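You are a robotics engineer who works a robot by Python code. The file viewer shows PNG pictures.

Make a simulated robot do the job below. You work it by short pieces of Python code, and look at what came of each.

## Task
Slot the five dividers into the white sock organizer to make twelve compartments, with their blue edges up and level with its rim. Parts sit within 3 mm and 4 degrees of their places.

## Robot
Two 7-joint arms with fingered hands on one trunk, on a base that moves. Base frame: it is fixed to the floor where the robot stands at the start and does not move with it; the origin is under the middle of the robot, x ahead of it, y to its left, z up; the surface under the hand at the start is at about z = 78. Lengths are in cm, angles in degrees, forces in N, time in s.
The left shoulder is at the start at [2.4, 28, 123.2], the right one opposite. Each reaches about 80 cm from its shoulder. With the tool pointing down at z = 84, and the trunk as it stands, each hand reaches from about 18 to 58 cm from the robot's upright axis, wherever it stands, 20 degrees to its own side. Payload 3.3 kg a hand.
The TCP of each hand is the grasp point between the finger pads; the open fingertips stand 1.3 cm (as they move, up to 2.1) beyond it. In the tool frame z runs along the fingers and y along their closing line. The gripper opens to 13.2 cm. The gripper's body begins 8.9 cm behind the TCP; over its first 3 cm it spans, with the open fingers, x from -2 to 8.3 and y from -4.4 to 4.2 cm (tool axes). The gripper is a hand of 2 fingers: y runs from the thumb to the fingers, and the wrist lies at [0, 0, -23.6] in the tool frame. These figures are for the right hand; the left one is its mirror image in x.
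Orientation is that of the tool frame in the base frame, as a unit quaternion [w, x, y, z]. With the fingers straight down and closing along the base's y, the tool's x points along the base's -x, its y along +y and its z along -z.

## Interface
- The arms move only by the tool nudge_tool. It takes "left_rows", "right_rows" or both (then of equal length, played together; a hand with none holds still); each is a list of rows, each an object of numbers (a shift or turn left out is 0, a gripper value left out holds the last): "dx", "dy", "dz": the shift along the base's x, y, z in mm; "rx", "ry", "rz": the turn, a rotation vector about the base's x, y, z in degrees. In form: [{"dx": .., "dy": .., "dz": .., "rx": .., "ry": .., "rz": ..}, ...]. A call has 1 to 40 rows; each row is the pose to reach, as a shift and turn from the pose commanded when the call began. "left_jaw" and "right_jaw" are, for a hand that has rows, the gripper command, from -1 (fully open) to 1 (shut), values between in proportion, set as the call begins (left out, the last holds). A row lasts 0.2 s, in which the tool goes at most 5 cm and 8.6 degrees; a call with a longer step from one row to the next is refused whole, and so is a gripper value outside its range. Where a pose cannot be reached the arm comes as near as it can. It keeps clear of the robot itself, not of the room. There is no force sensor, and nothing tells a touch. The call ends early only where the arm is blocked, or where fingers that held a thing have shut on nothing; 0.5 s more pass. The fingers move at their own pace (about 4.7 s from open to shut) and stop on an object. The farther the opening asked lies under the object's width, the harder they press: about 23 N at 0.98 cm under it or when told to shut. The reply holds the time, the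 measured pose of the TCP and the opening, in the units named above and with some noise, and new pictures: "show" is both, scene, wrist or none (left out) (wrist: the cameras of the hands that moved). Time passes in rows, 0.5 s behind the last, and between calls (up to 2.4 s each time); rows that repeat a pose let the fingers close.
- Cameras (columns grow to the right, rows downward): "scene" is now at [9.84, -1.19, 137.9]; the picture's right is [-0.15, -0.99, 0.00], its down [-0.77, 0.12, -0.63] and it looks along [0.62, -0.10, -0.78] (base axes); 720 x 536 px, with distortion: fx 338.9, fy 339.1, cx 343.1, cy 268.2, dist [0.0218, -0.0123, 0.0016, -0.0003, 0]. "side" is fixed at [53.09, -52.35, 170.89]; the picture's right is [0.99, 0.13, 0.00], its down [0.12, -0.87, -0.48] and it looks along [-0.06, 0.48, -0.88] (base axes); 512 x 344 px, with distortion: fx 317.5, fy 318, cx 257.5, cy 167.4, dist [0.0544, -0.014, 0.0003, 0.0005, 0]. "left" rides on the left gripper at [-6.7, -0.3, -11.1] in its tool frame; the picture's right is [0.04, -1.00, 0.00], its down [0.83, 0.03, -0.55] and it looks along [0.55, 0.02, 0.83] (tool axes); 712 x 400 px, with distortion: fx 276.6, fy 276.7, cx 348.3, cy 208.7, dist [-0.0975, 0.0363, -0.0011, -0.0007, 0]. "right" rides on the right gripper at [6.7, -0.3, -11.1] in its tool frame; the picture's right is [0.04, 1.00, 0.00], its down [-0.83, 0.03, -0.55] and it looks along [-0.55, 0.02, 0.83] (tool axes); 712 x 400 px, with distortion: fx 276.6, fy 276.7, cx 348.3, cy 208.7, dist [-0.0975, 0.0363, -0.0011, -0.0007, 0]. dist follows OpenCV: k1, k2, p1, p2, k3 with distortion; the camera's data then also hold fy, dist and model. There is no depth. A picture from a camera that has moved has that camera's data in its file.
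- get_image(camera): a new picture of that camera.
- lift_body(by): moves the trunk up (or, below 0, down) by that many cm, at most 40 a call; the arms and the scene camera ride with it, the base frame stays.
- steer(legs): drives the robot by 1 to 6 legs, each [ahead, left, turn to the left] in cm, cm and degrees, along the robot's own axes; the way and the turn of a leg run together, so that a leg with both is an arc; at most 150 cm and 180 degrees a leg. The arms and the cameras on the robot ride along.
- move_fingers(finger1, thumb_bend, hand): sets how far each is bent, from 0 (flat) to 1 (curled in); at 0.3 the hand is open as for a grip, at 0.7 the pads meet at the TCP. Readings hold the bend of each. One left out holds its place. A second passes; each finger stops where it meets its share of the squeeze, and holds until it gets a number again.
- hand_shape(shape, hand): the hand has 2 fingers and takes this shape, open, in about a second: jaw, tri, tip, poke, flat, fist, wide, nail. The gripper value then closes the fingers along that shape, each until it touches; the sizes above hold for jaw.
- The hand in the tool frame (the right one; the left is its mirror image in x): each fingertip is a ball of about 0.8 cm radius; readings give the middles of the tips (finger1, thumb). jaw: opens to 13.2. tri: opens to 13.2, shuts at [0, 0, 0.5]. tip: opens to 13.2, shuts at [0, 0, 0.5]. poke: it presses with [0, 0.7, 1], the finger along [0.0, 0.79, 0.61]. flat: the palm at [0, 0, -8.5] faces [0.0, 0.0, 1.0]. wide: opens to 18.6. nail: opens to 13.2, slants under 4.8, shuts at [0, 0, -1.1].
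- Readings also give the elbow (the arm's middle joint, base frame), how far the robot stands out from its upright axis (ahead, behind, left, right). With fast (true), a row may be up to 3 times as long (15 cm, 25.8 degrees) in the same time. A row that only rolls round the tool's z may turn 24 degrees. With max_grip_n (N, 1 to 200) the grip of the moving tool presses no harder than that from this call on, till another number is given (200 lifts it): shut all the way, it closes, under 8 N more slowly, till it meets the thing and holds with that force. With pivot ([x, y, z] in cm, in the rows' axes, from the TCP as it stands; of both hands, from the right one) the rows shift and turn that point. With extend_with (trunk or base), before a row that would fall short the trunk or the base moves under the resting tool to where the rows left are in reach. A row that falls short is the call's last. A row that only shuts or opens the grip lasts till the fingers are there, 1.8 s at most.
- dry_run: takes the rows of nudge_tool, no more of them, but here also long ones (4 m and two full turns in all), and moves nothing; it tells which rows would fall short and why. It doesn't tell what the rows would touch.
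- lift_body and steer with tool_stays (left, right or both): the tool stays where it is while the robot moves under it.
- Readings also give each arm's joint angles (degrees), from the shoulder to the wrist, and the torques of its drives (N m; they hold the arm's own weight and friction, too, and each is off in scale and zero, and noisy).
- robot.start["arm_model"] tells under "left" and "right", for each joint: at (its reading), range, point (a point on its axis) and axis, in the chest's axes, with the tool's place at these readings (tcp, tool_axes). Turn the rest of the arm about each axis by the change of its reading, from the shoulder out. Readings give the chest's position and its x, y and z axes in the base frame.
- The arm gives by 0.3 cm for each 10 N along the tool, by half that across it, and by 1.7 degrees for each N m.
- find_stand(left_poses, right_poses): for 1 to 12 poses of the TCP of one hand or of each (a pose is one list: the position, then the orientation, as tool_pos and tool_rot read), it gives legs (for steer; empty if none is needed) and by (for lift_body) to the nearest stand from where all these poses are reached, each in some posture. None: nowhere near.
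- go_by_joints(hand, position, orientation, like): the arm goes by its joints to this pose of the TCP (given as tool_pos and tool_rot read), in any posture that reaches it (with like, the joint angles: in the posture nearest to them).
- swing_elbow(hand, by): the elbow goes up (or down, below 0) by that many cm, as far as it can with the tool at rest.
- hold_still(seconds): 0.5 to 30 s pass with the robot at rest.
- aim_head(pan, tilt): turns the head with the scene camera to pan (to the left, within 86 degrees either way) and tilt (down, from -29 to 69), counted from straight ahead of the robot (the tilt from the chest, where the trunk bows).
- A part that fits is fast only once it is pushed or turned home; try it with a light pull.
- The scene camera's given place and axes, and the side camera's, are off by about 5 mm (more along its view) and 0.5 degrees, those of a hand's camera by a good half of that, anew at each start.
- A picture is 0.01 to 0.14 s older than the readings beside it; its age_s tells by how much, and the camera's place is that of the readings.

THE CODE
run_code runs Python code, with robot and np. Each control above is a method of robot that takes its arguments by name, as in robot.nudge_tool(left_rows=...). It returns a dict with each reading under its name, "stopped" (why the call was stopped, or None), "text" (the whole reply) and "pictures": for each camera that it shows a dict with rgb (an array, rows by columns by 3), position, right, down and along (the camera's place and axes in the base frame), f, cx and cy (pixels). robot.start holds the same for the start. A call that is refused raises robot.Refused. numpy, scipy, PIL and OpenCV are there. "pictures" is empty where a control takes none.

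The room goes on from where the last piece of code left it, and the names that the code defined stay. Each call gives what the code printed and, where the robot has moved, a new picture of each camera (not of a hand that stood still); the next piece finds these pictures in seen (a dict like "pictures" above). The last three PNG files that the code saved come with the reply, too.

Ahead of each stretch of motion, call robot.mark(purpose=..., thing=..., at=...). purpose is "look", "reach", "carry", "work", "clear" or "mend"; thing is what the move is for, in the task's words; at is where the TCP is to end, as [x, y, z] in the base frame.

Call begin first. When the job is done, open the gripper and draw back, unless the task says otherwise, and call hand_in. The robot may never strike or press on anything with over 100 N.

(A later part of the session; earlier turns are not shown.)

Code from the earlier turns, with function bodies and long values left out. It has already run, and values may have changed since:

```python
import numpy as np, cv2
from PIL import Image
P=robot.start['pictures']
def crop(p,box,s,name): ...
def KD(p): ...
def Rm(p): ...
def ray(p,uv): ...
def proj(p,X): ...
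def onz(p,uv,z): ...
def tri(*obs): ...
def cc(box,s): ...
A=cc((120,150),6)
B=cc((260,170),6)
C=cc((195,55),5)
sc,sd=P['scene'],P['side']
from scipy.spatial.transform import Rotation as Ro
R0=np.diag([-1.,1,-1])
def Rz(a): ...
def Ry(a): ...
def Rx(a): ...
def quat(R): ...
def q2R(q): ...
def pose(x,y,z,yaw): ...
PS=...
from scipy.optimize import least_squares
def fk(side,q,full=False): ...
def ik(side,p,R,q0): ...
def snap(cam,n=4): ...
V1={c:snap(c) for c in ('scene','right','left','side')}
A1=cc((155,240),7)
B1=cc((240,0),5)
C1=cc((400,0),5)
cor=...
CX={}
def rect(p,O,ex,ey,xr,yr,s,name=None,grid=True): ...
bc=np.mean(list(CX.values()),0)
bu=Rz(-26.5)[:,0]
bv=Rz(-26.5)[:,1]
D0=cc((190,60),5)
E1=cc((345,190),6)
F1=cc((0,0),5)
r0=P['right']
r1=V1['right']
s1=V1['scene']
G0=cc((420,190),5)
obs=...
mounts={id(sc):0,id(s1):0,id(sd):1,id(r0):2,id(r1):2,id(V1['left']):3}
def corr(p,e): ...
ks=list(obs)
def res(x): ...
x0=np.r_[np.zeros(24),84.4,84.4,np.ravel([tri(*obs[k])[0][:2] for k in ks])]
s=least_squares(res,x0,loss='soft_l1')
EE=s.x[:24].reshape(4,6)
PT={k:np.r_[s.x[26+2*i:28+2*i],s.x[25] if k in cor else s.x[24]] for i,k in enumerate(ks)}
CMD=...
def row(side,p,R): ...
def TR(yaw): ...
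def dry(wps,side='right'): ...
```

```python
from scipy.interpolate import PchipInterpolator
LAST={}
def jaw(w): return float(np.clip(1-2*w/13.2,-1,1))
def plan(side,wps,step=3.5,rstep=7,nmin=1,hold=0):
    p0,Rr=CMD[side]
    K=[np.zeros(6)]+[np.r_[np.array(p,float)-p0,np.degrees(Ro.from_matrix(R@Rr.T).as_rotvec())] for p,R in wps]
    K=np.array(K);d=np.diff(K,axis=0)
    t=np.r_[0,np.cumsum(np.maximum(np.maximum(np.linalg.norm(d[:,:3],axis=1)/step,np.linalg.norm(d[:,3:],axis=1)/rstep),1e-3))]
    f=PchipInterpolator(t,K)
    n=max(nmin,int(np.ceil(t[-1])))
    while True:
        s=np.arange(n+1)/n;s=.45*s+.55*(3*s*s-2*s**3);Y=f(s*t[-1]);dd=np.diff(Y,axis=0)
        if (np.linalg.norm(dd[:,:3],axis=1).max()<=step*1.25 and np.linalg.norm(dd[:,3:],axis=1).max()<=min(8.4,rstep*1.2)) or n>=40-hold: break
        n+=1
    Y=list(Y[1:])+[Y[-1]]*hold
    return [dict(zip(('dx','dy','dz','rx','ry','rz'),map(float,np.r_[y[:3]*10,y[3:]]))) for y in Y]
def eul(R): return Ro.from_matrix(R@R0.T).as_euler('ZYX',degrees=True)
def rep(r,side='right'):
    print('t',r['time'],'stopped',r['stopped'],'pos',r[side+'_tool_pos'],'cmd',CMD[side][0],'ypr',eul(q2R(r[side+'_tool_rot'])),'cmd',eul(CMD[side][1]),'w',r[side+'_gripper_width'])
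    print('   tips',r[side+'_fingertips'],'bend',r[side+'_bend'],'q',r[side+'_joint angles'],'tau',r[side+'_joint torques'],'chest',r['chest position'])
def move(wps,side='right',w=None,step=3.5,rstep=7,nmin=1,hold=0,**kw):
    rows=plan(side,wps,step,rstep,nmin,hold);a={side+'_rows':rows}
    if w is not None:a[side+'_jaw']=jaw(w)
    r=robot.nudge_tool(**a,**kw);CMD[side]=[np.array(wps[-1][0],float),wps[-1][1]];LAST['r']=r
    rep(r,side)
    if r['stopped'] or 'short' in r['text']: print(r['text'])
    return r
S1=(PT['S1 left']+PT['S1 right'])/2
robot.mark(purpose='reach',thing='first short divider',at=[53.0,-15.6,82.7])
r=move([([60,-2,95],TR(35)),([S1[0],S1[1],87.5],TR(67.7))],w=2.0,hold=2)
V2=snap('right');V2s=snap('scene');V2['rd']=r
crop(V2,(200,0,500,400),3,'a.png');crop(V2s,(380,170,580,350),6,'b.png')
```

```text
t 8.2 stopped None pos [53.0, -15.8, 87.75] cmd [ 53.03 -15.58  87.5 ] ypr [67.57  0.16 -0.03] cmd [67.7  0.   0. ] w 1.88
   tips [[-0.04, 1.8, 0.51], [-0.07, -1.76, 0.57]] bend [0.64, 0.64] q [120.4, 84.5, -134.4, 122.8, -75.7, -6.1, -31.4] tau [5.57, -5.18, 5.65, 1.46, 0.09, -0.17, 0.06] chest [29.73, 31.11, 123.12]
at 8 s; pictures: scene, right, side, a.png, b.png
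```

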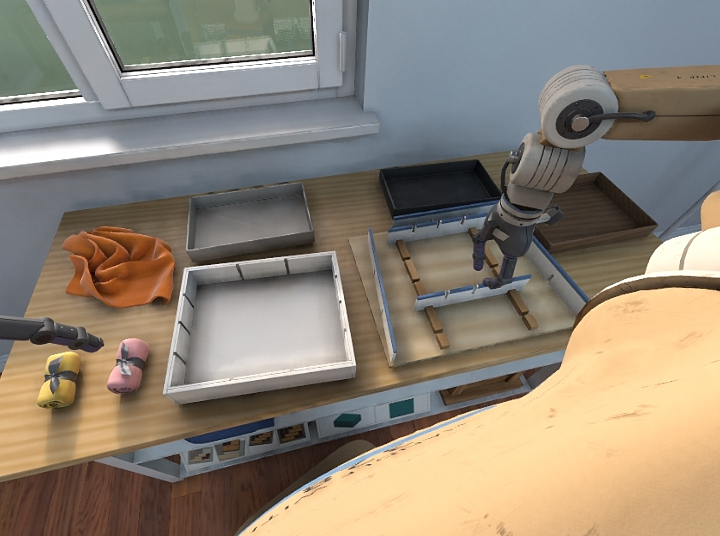

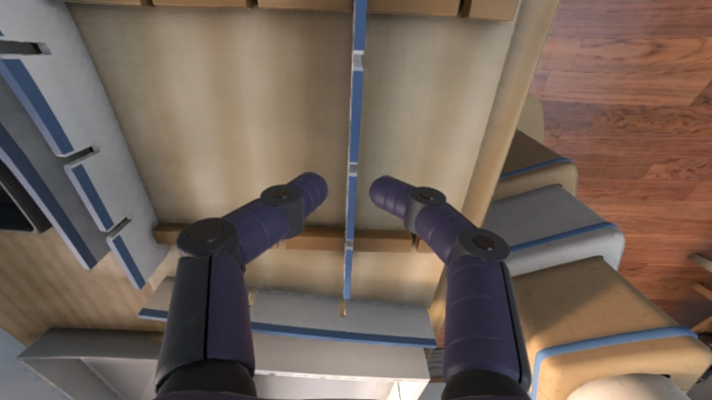

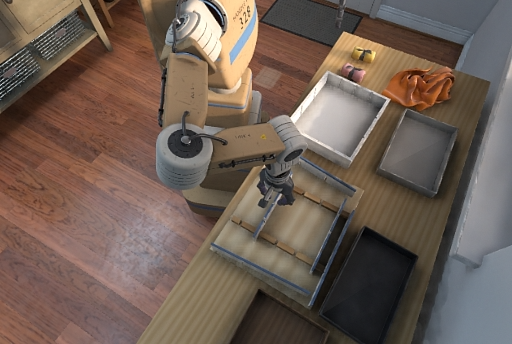

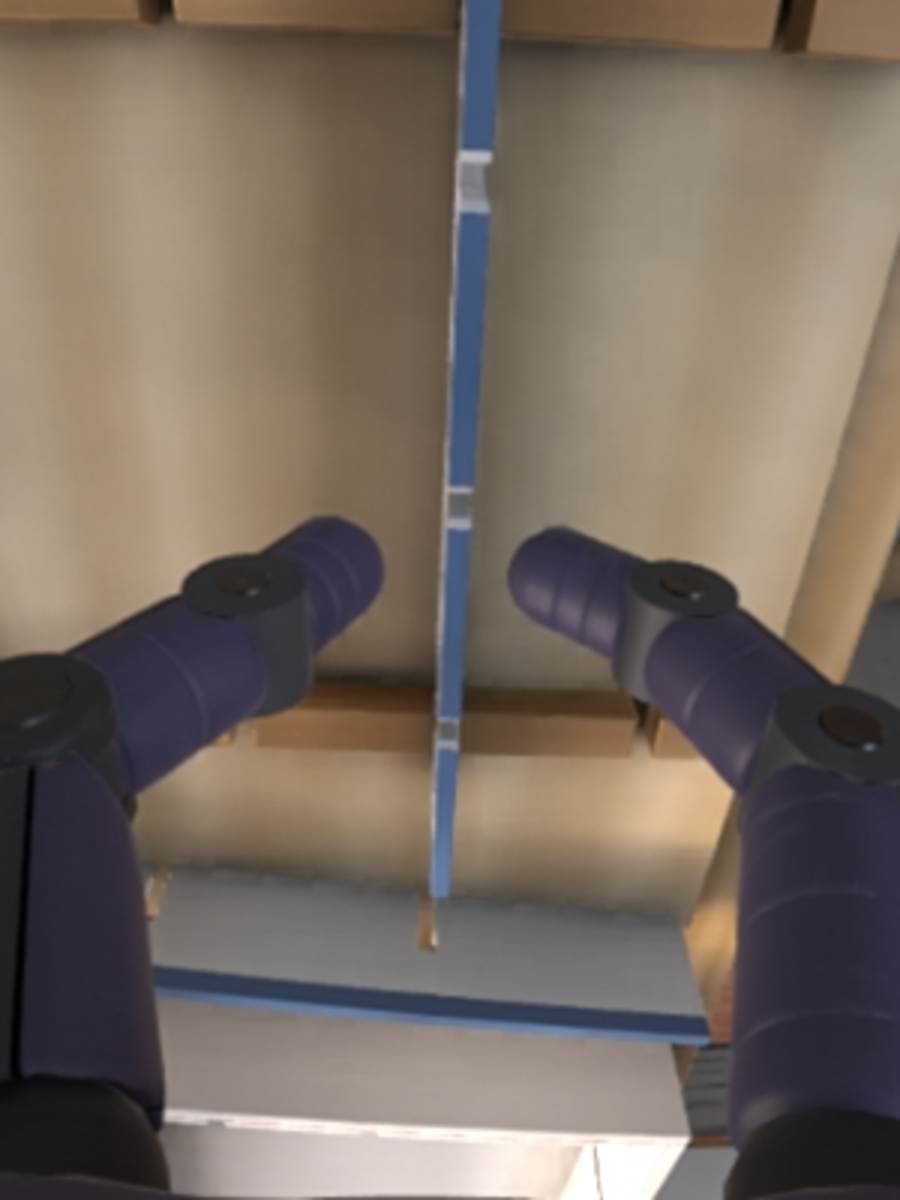

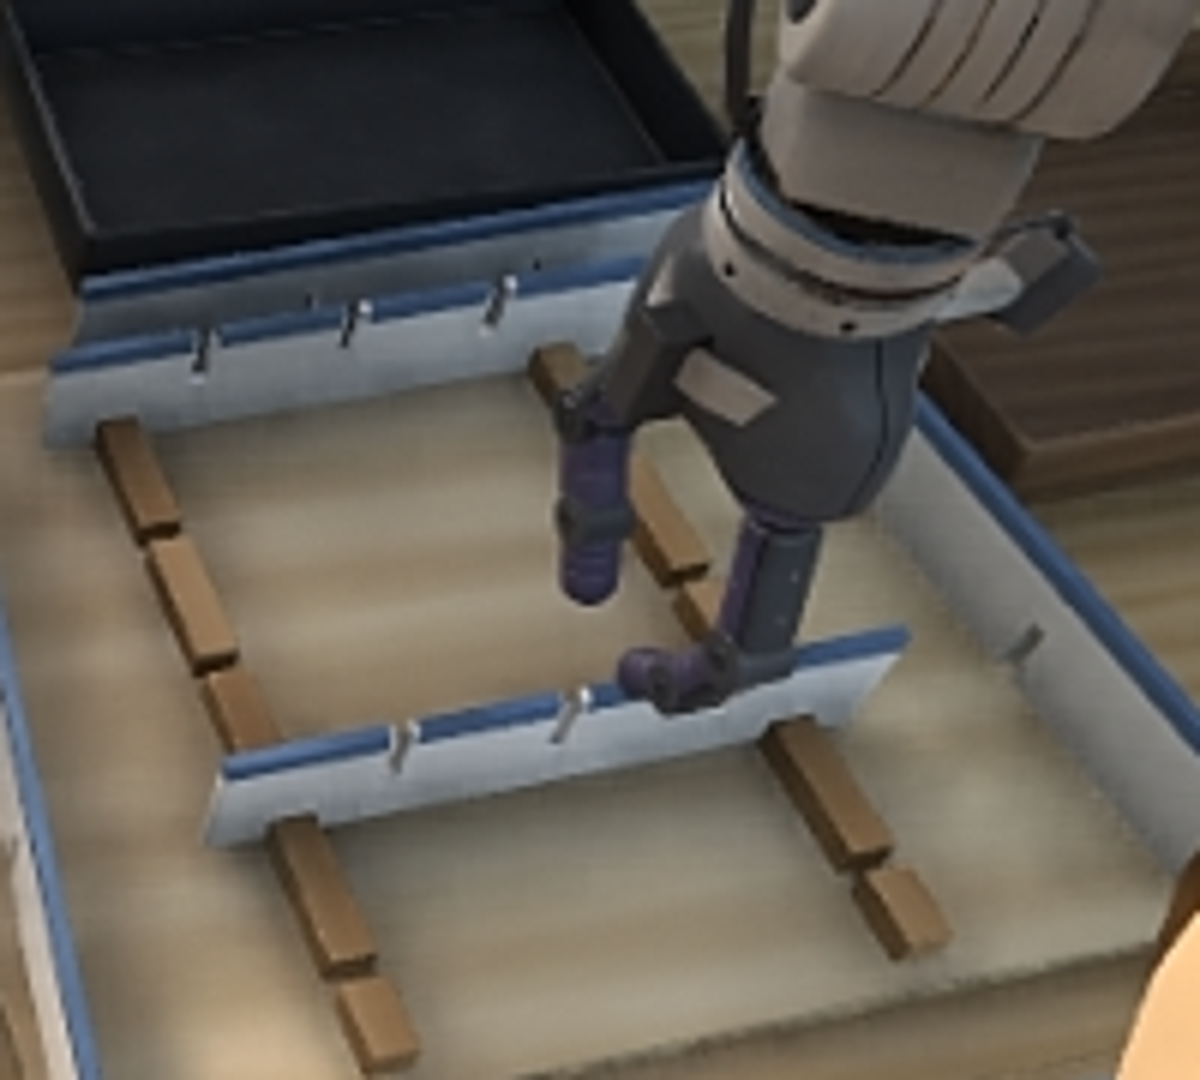

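```python
def toolpose(r,side='right'): return np.array(r[side+'_tool_pos']),q2R(r[side+'_tool_rot'])
tp,tR=toolpose(V2['rd'])
print('cam in tool',tR.T@(V2['position']-tp));np.set_printoptions(precision=4);print(Rm(V2)@tR)
tp0,tR0=toolpose(robot.start);print(tR0.T@(r0['position']-tp0),'\n',Rm(r0)@tR0);np.set_printoptions(precision=2)
CT=(tR.T@(V2['position']-tp)+tR0.T@(r0['position']-tp0))/2;CR=Ro.from_matrix([Rm(V2)@tR,Rm(r0)@tR0]).mean().as_matrix()
def toolcam(p):
    q=dict(p);q['position']=CT.copy();q['right'],q['down'],q['along']=CR;return q
tc=toolcam(V2)
print('tips proj',proj(tc,[[0,1.78,.54],[0,-1.78,.54]]))
H=cc((200,0),3)
for n,uv in (('Ldip',H(245,580)),('Rdip',H(683,586)),('Lpip',(206,234)),('Rpip',H(852,727))): 
    o,d=ray(tc,uv);print(n,o+d*(1.0-o[0])/d[0])
crop(V2,(250,140,460,260),7,'a.png')
su=Rz(67.7)[:,0];sv=Rz(67.7)[:,1]
rect(V2,S1,su,-sv,(-10,14),(-3,3),60,'b.png')
crop(V2,(0,20,200,320),5,'c.png')
```

```text
cam in tool [  6.57  -0.17 -11.09]
[[ 0.0402  0.9992 -0.0015]
 [-0.8317  0.0326 -0.5543]
 [-0.5538  0.0235  0.8323]]
[  6.572    0.07   -11.0169] 
 [[ 0.0403  0.9992 -0.0006]
 [-0.832   0.0332 -0.5538]
 [-0.5533  0.0228  0.8327]]
tips proj [[380.49 190.12]
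 [306.59 187.57]]
Ldip [ 1.   -2.45 -1.72]
Rdip [ 1.    3.39 -1.48]
Lpip [ 1.   -4.32 -4.39]
Rpip [ 1.    4.58 -4.37]
at 8 s; pictures: a.png, b.png, c.png
```

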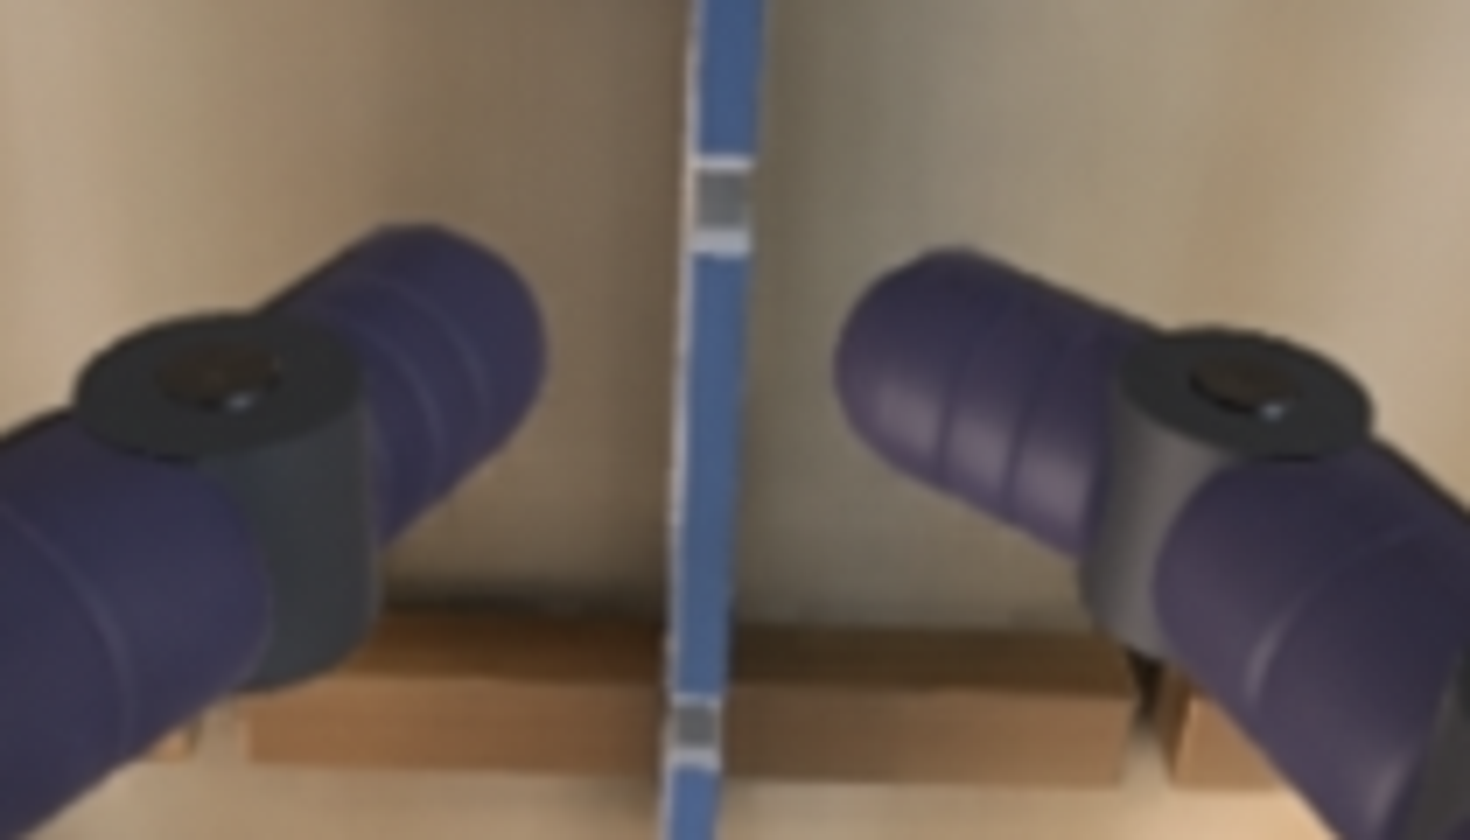

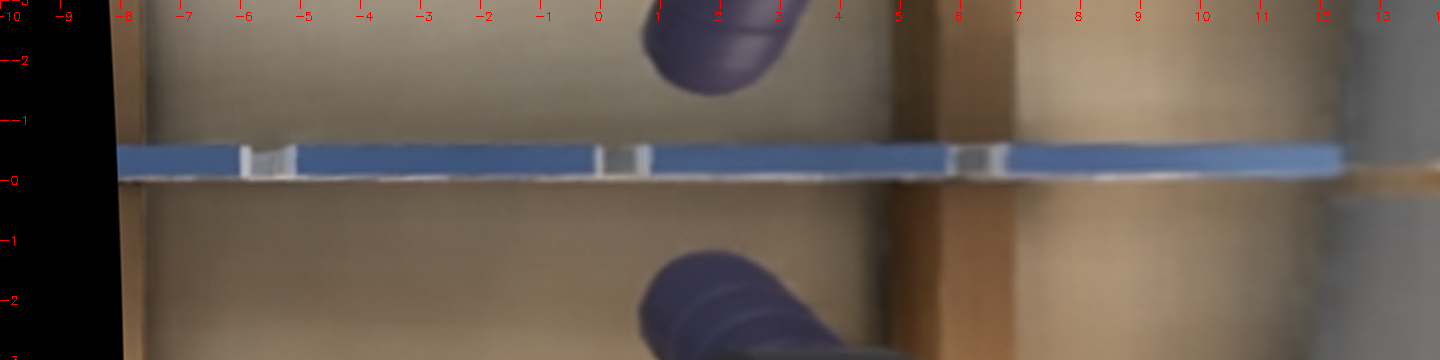

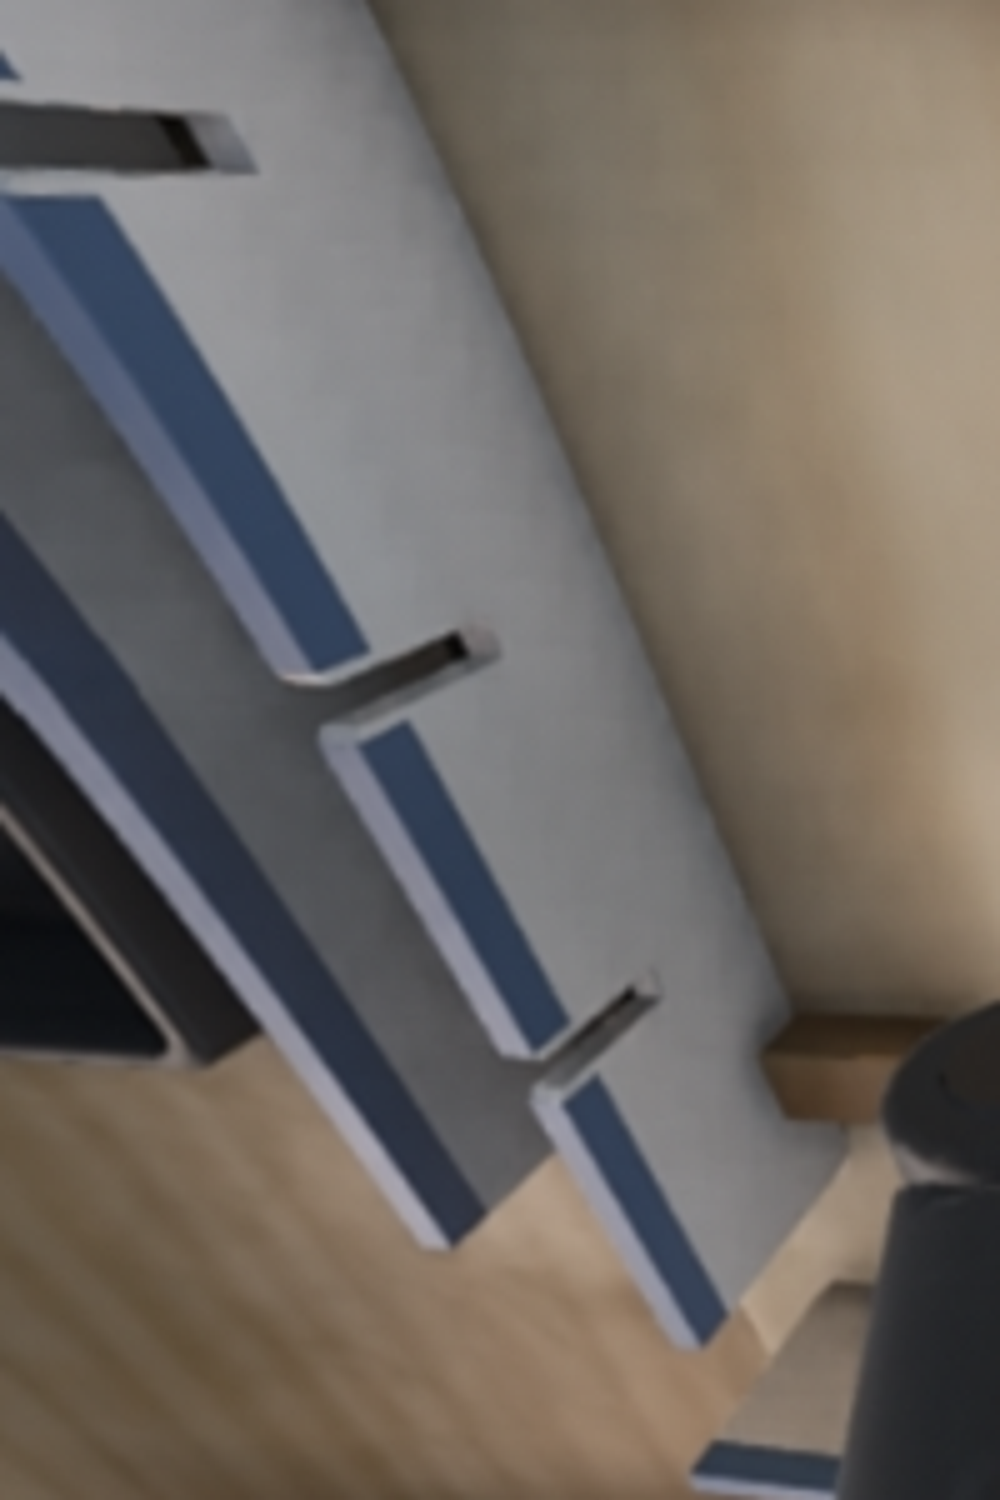

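```python
CT=np.array([6.7,-.3,-11.1])
def act(p):
    R=Rm(p).T@CR;return np.array(p['position'])-R@CT,R
def tocmd(p,pos,R):
    a,Ra=act(p);return CMD['right'][0]+np.array(pos)-a, R@Ra.T@CMD['right'][1]
print(act(V2)[0],eul(act(V2)[1]))
S1m=S1+.39*su+.34*sv
g=S1m-1.1*su;g[2]=82.75
tg=tocmd(V2,g,TR(67.7))
robot.mark(purpose='reach',thing='first short divider',at=list(map(float,g)))
r=move([(tg[0]+[0,0,2.6],tg[1]),tg],step=1.3)
V3=snap('right');print(act(V3)[0],eul(act(V3)[1]),g)
rect(V3,S1m,su,-sv,(-10,14),(-3,3),60,'b.png')
```

```text
[ 52.93 -15.63  87.74] [67.57  0.14 -0.01]
t 9.5 stopped None pos [52.29, -16.32, 82.59] cmd [ 52.54 -16.06  82.51] ypr [67.57  0.1   0.06] cmd [67.83 -0.14  0.01] w 1.88
   tips [[-0.04, 1.8, 0.51], [-0.07, -1.76, 0.57]] bend [0.64, 0.64] q [101.9, 83.0, -129.1, 117.3, -64.0, -11.5, -36.7] tau [5.56, -2.11, 5.35, 1.98, 0.08, -0.29, 0.03] chest [29.73, 31.1, 123.11]
[ 52.5  -16.02  82.7 ] [67.51  0.17 -0.05] [ 52.44 -16.11  82.75]
at 9 s; pictures: scene, right, side, b.png
```

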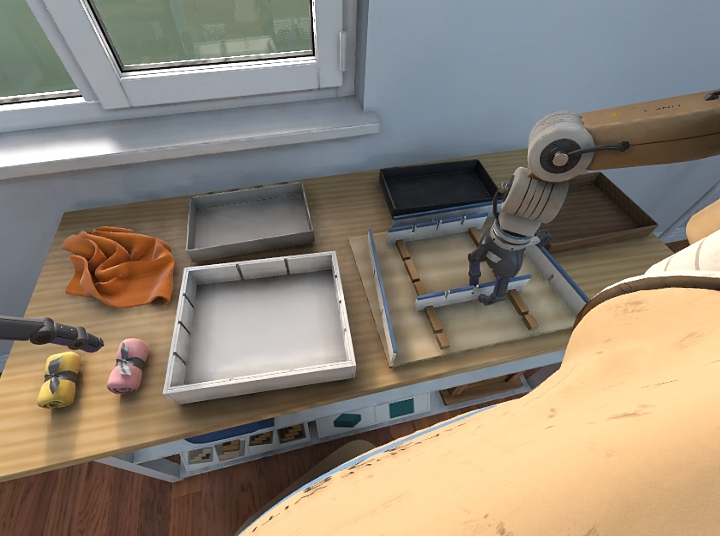

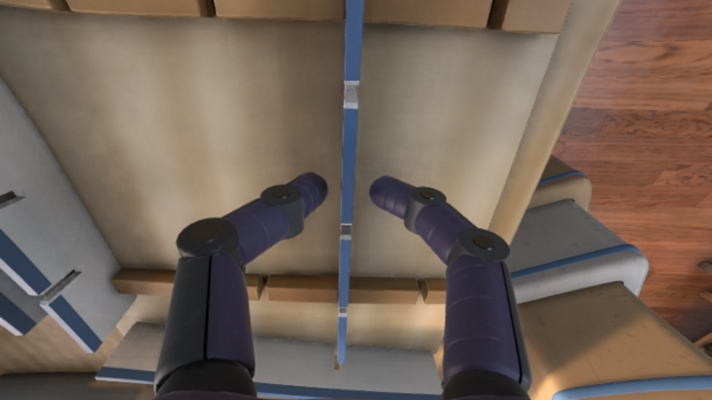

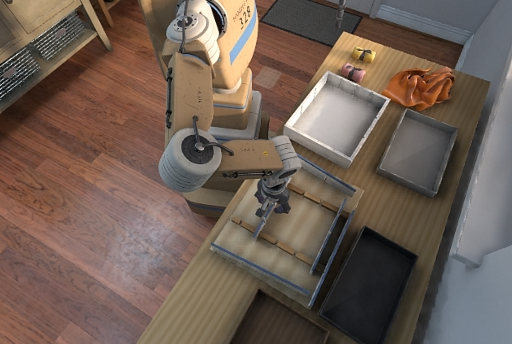

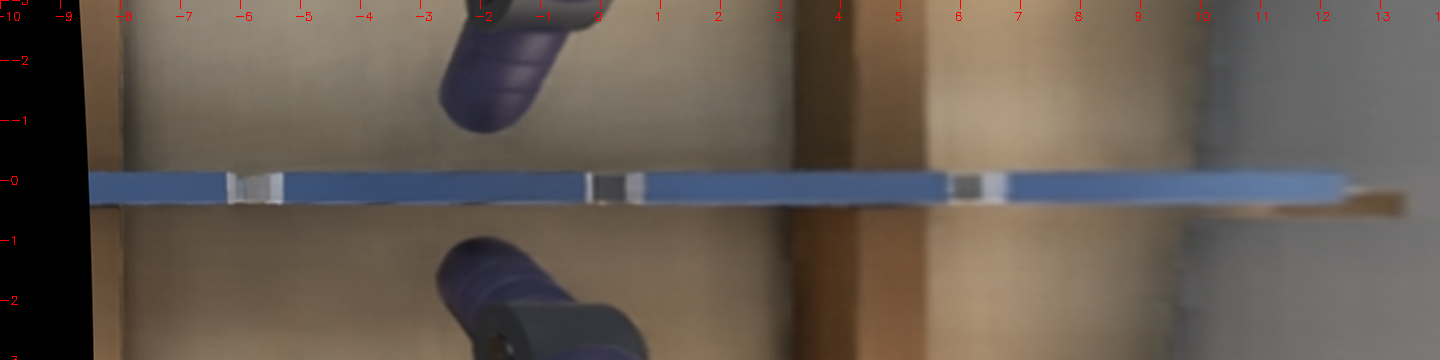

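```python
p,R=CMD['right']
r=move([(p-.06*sv,R)],w=0)
V4=snap('right');print(act(V4)[0],eul(act(V4)[1]))
rect(V4,S1m,su,-sv,(-10,14),(-3,3),60,'b.png');crop(V4,(250,140,460,260),7,'a.png')
```

```text
t 10.8 stopped None pos [52.51, -16.12, 82.63] cmd [ 52.59 -16.08  82.51] ypr [67.57  0.    0.  ] cmd [67.83 -0.14  0.01] w 0.03
   tips [[-0.06, 0.93, 0.55], [0.01, -0.54, 0.38]] bend [0.7, 0.7] q [101.9, 82.9, -129.1, 117.5, -64.0, -11.5, -36.4] tau [5.07, -2.7, 5.31, 2.02, 0.08, -0.16, 0.07] chest [29.73, 31.1, 123.11]
[ 52.41 -16.06  82.54] [67.56  0.1  -0.1 ]
at 11 s; pictures: scene, right, side, b.png, a.png
```

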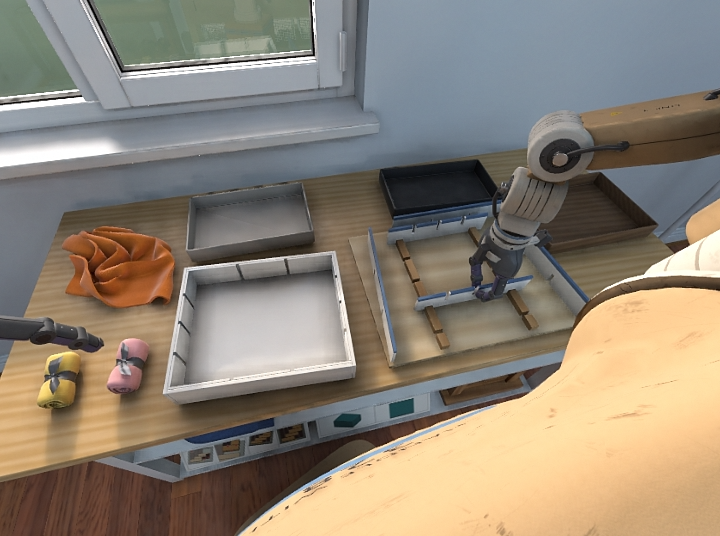

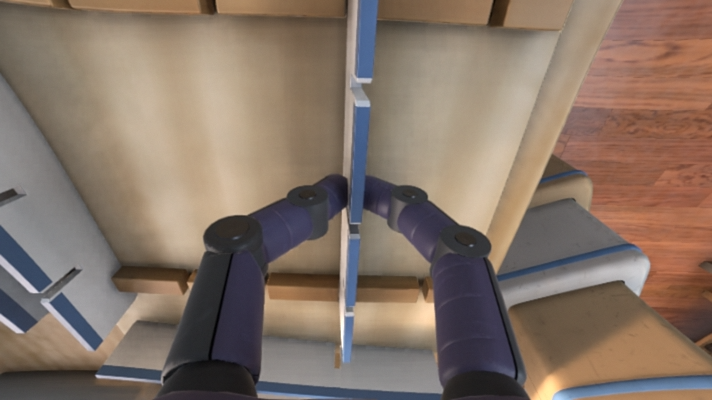

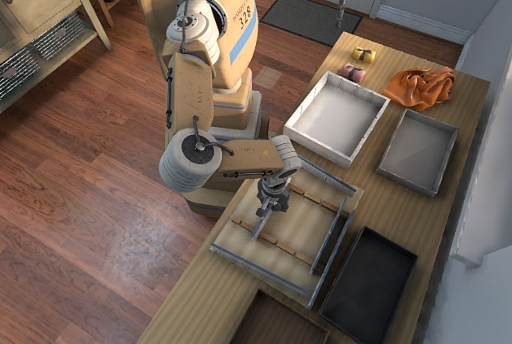

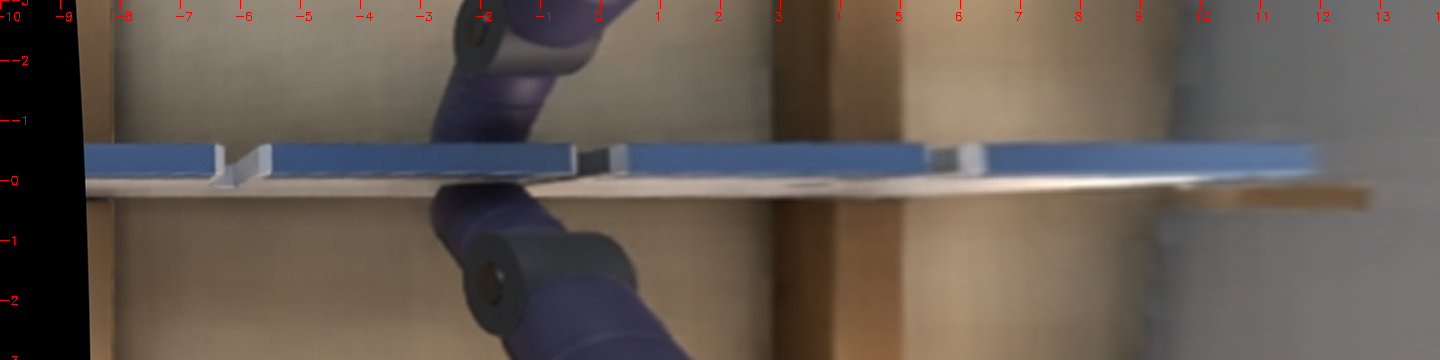

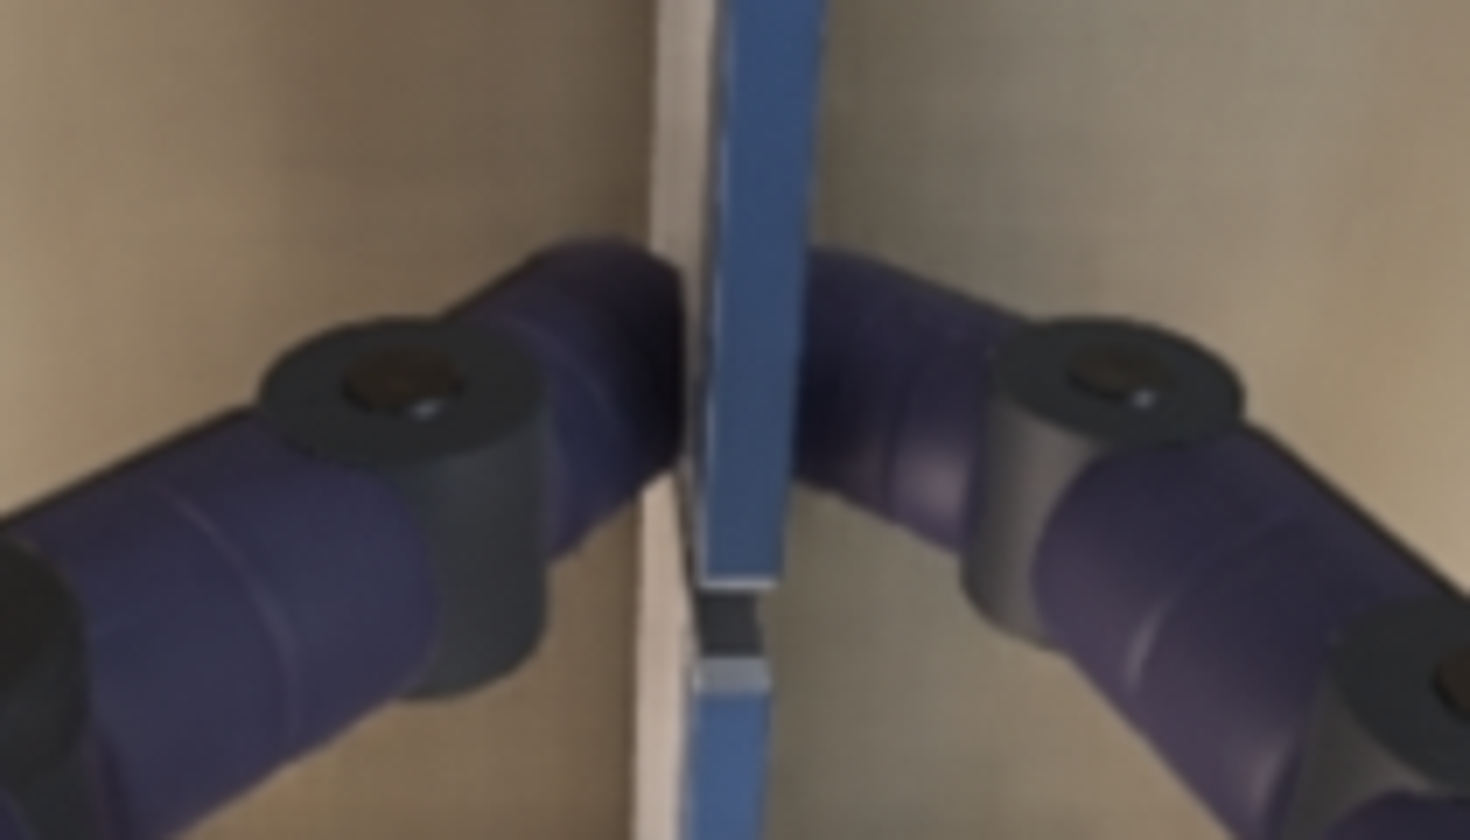

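```python
p,R=CMD['right']
robot.mark(purpose='carry',thing='first short divider',at=[72.5,25.4,83.0])
r=move([(p+[0,0,2]+.15*sv,R),(p+[0,0,7.0]+.2*sv,R)],step=1.4)
V5=snap('right');V5s=snap('scene');print(act(V5)[0],eul(act(V5)[1]))
crop(V5,(280,0,420,400),4,'a.png');crop(V5s,(380,200,580,350),6,'b.png')
```

```text
t 12.5 stopped None pos [52.23, -16.13, 89.69] cmd [ 52.41 -16.    89.51] ypr [67.98 -0.19 -0.13] cmd [67.83 -0.14  0.01] w 0.03
   tips [[-0.06, 0.93, 0.55], [0.01, -0.54, 0.38]] bend [0.7, 0.7] q [111.9, 88.4, -118.6, 125.5, -83.2, -4.2, -31.7] tau [4.94, -4.77, 5.99, 1.55, 0.06, -0.12, 0.1] chest [29.72, 31.11, 123.11]
[ 52.25 -15.99  89.71] [67.99 -0.05 -0.28]
at 12 s; pictures: scene, right, side, a.png, b.png
```

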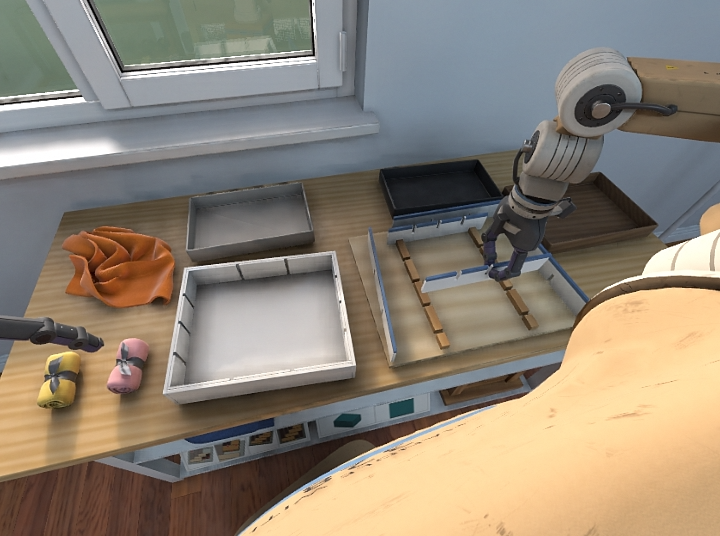

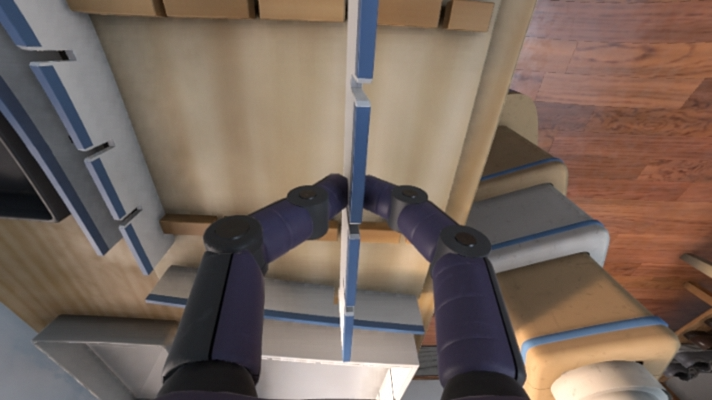

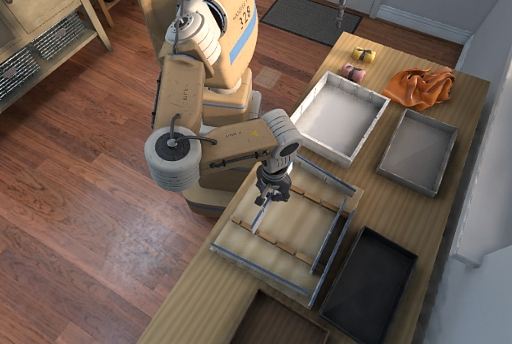

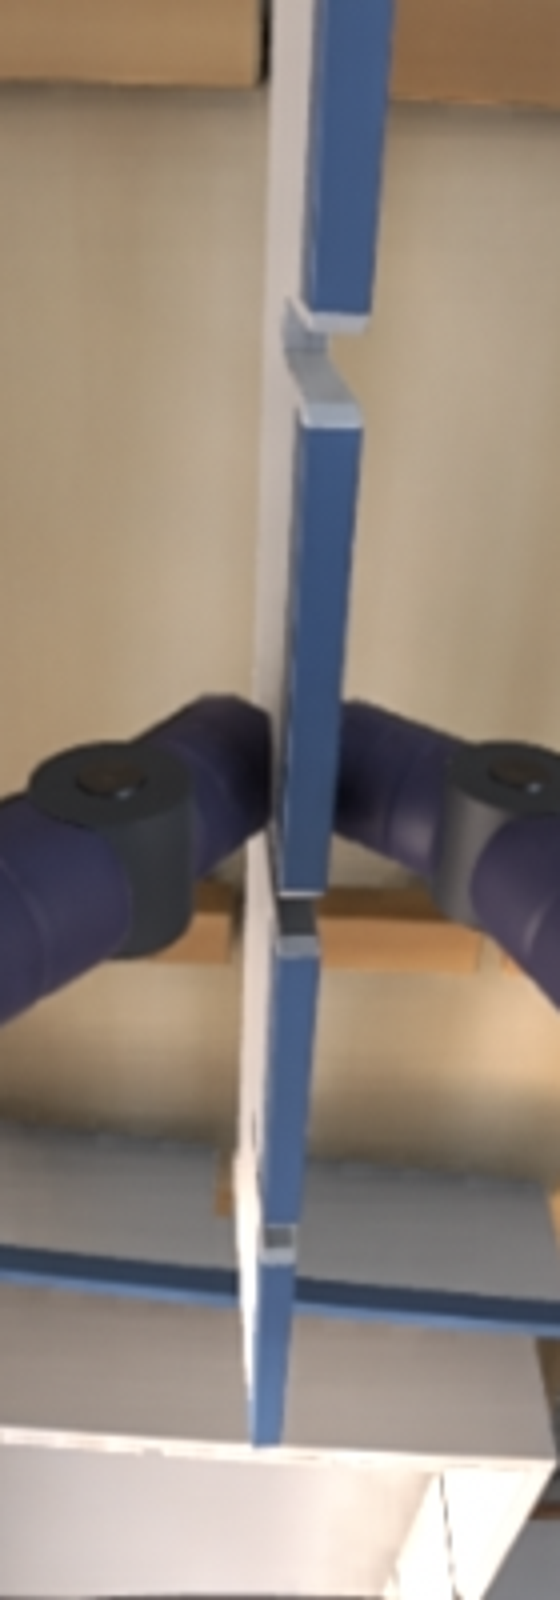

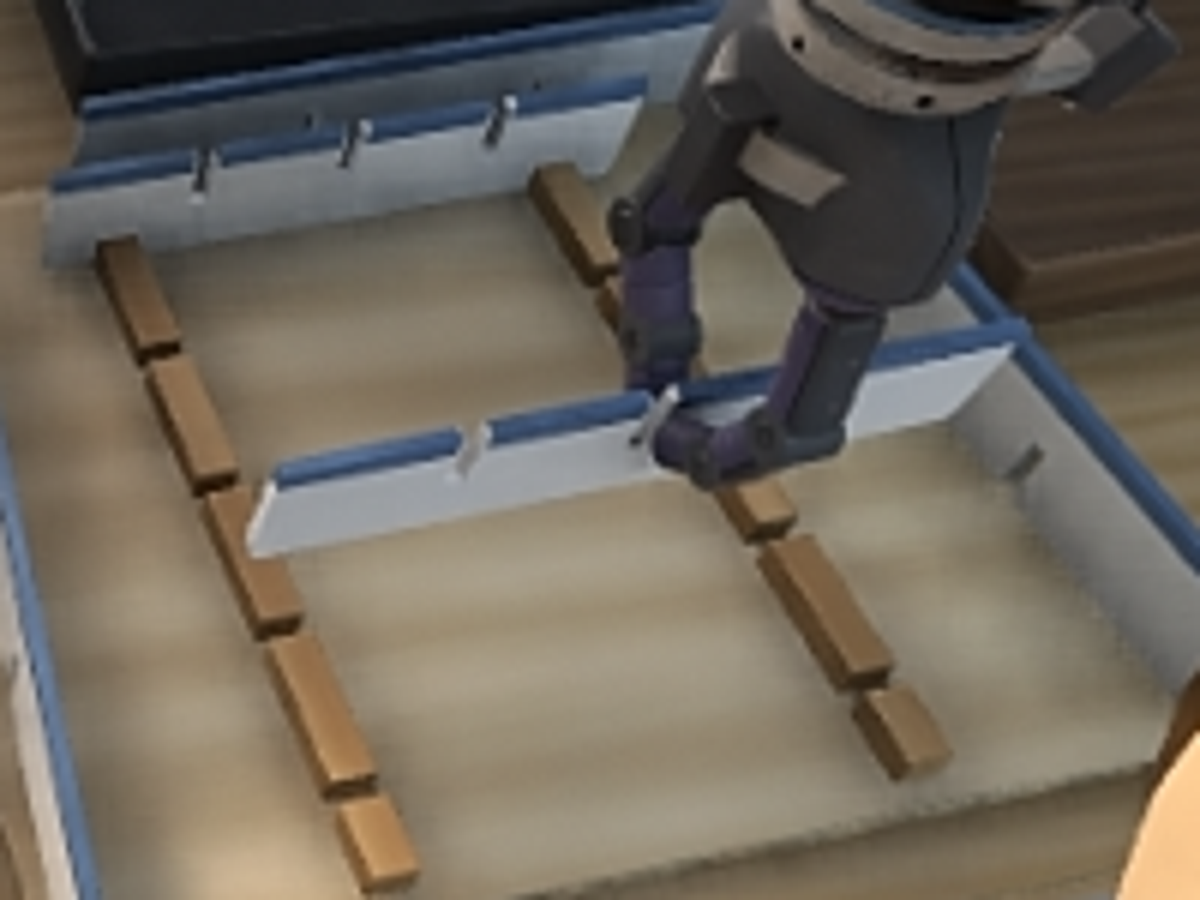

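```python
I2=cc((0,20),5)
zt=84.05
a=onz(V2,I2(702,1349),zt);b=onz(V2,I2(5,197),zt);d=(a-b)/np.linalg.norm(a-b);print(a,b,np.degrees(np.arctan2(d[1],d[0])))
a2=onz(V2,I2(452,1248),zt);b2=onz(V2,I2(0,632),zt);n=np.array([d[1],-d[0],0]);print('B near face from S2 near face',(a2-a)@n,(b2-a)@n)
rect(V2,a,d,[0,0,-1],(-19,1),(-1,6.5),80,'a.png')
a3=onz(V2,H(708,1039),zt);b3=onz(V2,H(155,985),zt);d3=(a3-b3)/np.linalg.norm(a3-b3);print(a3,b3,np.degrees(np.arctan2(d3[1],d3[0])))
rect(V2,a3,d3,[0,0,-1],(-21,1),(-1,6.5),70,'b.png')
```

```text
[ 73.44 -11.06  84.05] [ 66.95 -26.76  84.05] 67.51614335120343
B near face from S2 near face 3.2822783369730484 3.2542727198979113
[51.46  5.89 84.05] [67.14 -3.25 84.05] 149.73214082618716
at 12 s; pictures: a.png, b.png
```

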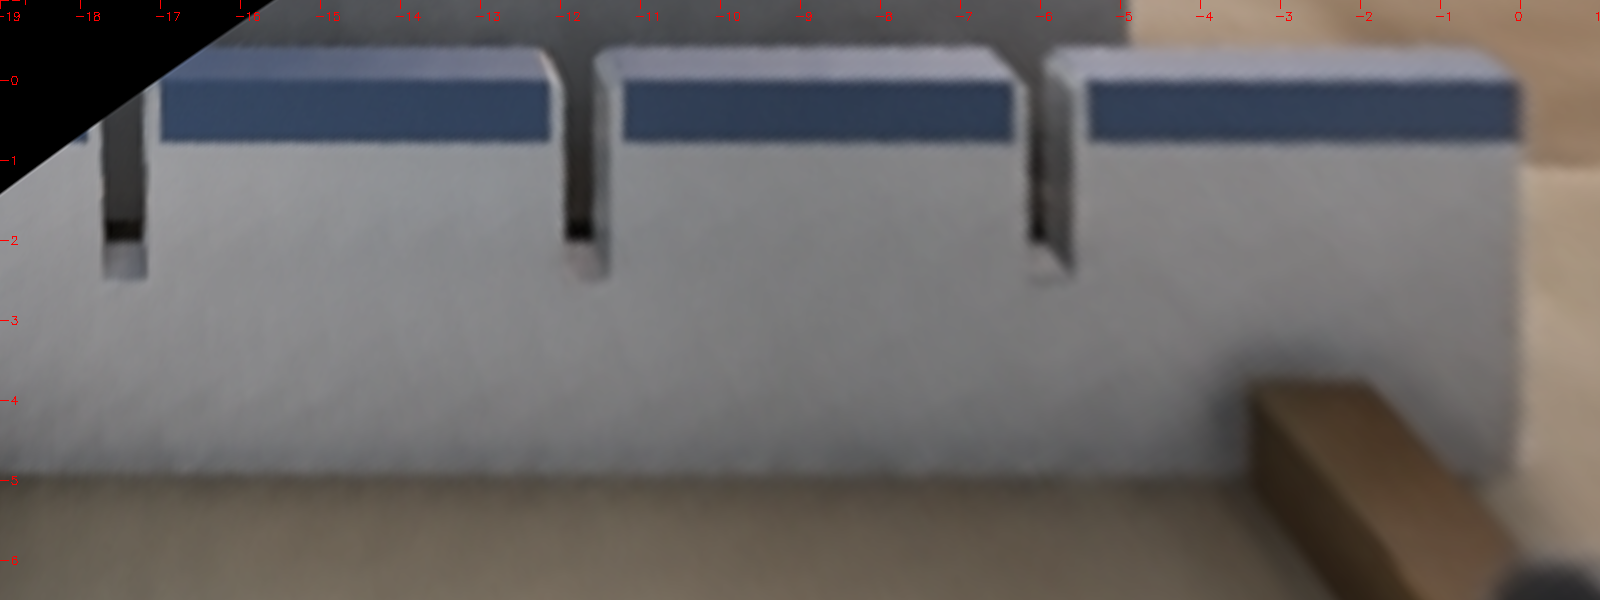

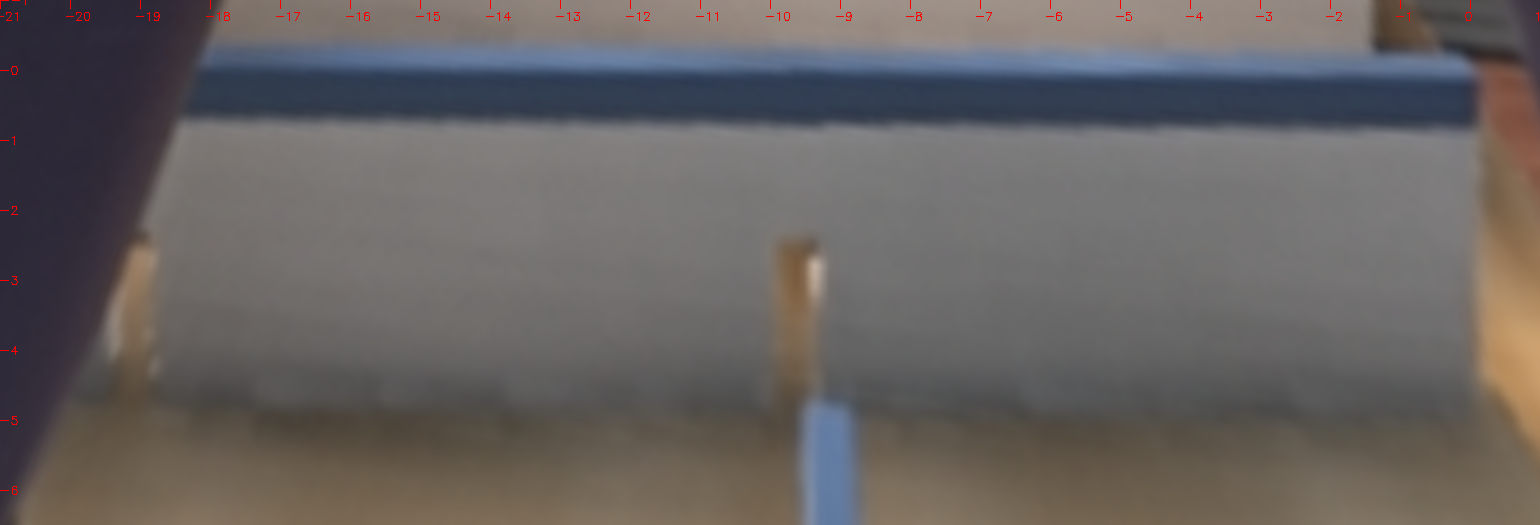

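```python
from scipy.ndimage import map_coordinates, gaussian_filter1d
def seg(a,b,n):
    a=np.array(a,float);b=np.array(b,float);t=(b-a)/np.linalg.norm(b-a)
    return [(a+(b-a)*(i+.5)/n,t) for i in range(n)]
def P6(x): return np.array(x[:3],float),Ro.from_euler('ZYX',x[3:6],degrees=True).as_matrix()
def to6(t,R): return np.r_[t,Ro.from_matrix(R).as_euler('ZYX',degrees=True)]
def lin(p):
    if 'lin' not in p: p['lin']=(p.get('f32',p['rgb'].astype(np.float32))/255)**1.5*255
    return p['lin']
def edges(p,X,T,k,thr=4):
    im=lin(p);uv=proj(p,X);t=proj(p,X+.02*T)-uv;t/=np.linalg.norm(t,axis=1)[:,None]+1e-12;n=np.c_[-t[:,1],t[:,0]]
    s=np.arange(-k-2,k+2.01,.2);pr=0
    for o in (-1,0,1):
        G=uv[:,None]+s[None,:,None]*n[:,None]+o*t[:,None]
        pr=pr+np.stack([map_coordinates(im[...,c],[G[...,1],G[...,0]],order=1,mode='nearest') for c in range(3)],-1)/3
    g=np.linalg.norm(gaussian_filter1d(pr,2.5,axis=1,order=1),axis=2)*5/1.73
    gw=g*(np.abs(s)<=k);i=gw.argmax(1);j=np.arange(len(i));ii=np.clip(i,1,len(s)-2)
    a,b,c=g[j,ii-1],g[j,ii],g[j,ii+1];off=s[ii]+.2*.5*(a-c)/np.minimum(a-2*b+c,-1e-9)
    h,w=im.shape[:2];Xc=(X-p['position'])@Rm(p).T
    ok=(b>thr)&(b>=a)&(b>=c)&(uv[:,0]>4)&(uv[:,0]<w-5)&(uv[:,1]>3)&(uv[:,1]<h-4)&(Xc[:,2]>1)&(np.hypot(Xc[:,0],Xc[:,1])<1.7*Xc[:,2])
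    return uv+np.clip(off,-k,k)[:,None]*n,n,ok
def fit(p,model,x0,sig,ks=(4,2.5,1.5,1.5),mask=None,name=None,box=None,zoom=2,verbose=True):
    x=np.array(x0,float);sig=np.array(sig,float)
    def W(x):
        m=model(x[6:]);t,R=P6(x);L=[k for k,v in m for _ in v]
        return np.array([a for k,v in m for a,b in v])@R.T+t,np.array([b for k,v in m for a,b in v])@R.T,np.array(L)
    for k in ks:
        X,T,L=W(x);e,n,ok=edges(p,X,T,k)
        if mask is not None:
            u=proj(p,X).round().astype(int);ok&=~mask[np.clip(u[:,1],0,mask.shape[0]-1),np.clip(u[:,0],0,mask.shape[1]-1)]
        f=lambda x:np.r_[((proj(p,W(x)[0])-e)*n).sum(1)[ok]/.3,(x-x0)/sig]
        s=least_squares(f,x,loss='soft_l1',x_scale=sig);x=s.x
    rs=s.fun[:ok.sum()]*.3
    if verbose: print('  res',{str(l):(int((L[ok]==l).sum()),round(float(np.median(rs[L[ok]==l])),2)) for l in dict.fromkeys(L[ok])},'mad',round(float(np.median(abs(rs))),2))
    if name:
        box=box or (0,0,p['rgb'].shape[1],p['rgb'].shape[0])
        im=cv2.resize(p['rgb'][box[1]:box[3],box[0]:box[2]],None,fx=zoom,fy=zoom,interpolation=cv2.INTER_CUBIC)
        for u,o in zip(proj(p,W(x)[0]),ok):
            if abs(u).max()<2000: cv2.circle(im,tuple(int(v) for v in ((u-box[:2]+.5)*zoom-.5).round()),1,(0,255,0) if o else (255,0,0),-1)
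        Image.fromarray(im).save(name)
    return x
SS=5.8;HS=11.68;HD=4.95
def mshort(e):
    t=e[0]/2;g=e[1];hl=e[2]
    sg=[(-9,-SS-.6),(-SS+.6,-.6),(.6,SS-.6),(SS+.6,11.4)];m=[]
    m.append(('R',sum([seg([a,t,0],[b,t,0],8) for a,b in sg],[])))
    m.append(('band',sum([seg([a,-t,-.78],[b,-t,-.78],8) for a,b in sg],[])))
    m.append(('bot',seg([-8,-t+.01,-HD],[-1,-t+.01,-HD],14)+seg([3,-t+.01,-HD],[11.4,-t+.01,-HD],14)))
    for i,c in enumerate((-SS,0,SS)):
        m.append(('n%da'%i,seg([c-g,-.12,0],[c-g,.12,0],3)));m.append(('n%db'%i,seg([c+g,-.12,0],[c+g,.12,0],3)))
    m.append(('end',seg([hl,-.1,0],[hl,.1,0],3)))
    return m
xd=fit(toolcam(V5),mshort,[-1.1,.35,-1.4,0,0,-5,.5,.45,HS],[.5,.5,.5,2,2,4,.03,.03,.03],name='a.png',box=(310,0,400,400),zoom=4);print(xd)
xd4=fit(toolcam(V4),mshort,[-1.1,.35,-1.4,0,0,-5,.5,.45,HS],[.5,.5,.5,2,2,4,.03,.03,.03]) if 0 else None
```

```text
res {'R': (27, 0.01), 'band': (23, 0.01), 'bot': (6, -0.01), 'n0a': (3, -0.15), 'n0b': (3, 0.17), 'n1a': (3, -0.87), 'n1b': (3, 0.37), 'n2a': (3, 0.29), 'n2b': (3, -0.26)} mad 0.19
[-0.97  0.29 -1.38 -0.15 -0.15 -3.65  0.55  0.4  11.68]
at 12 s; pictures: a.png
```

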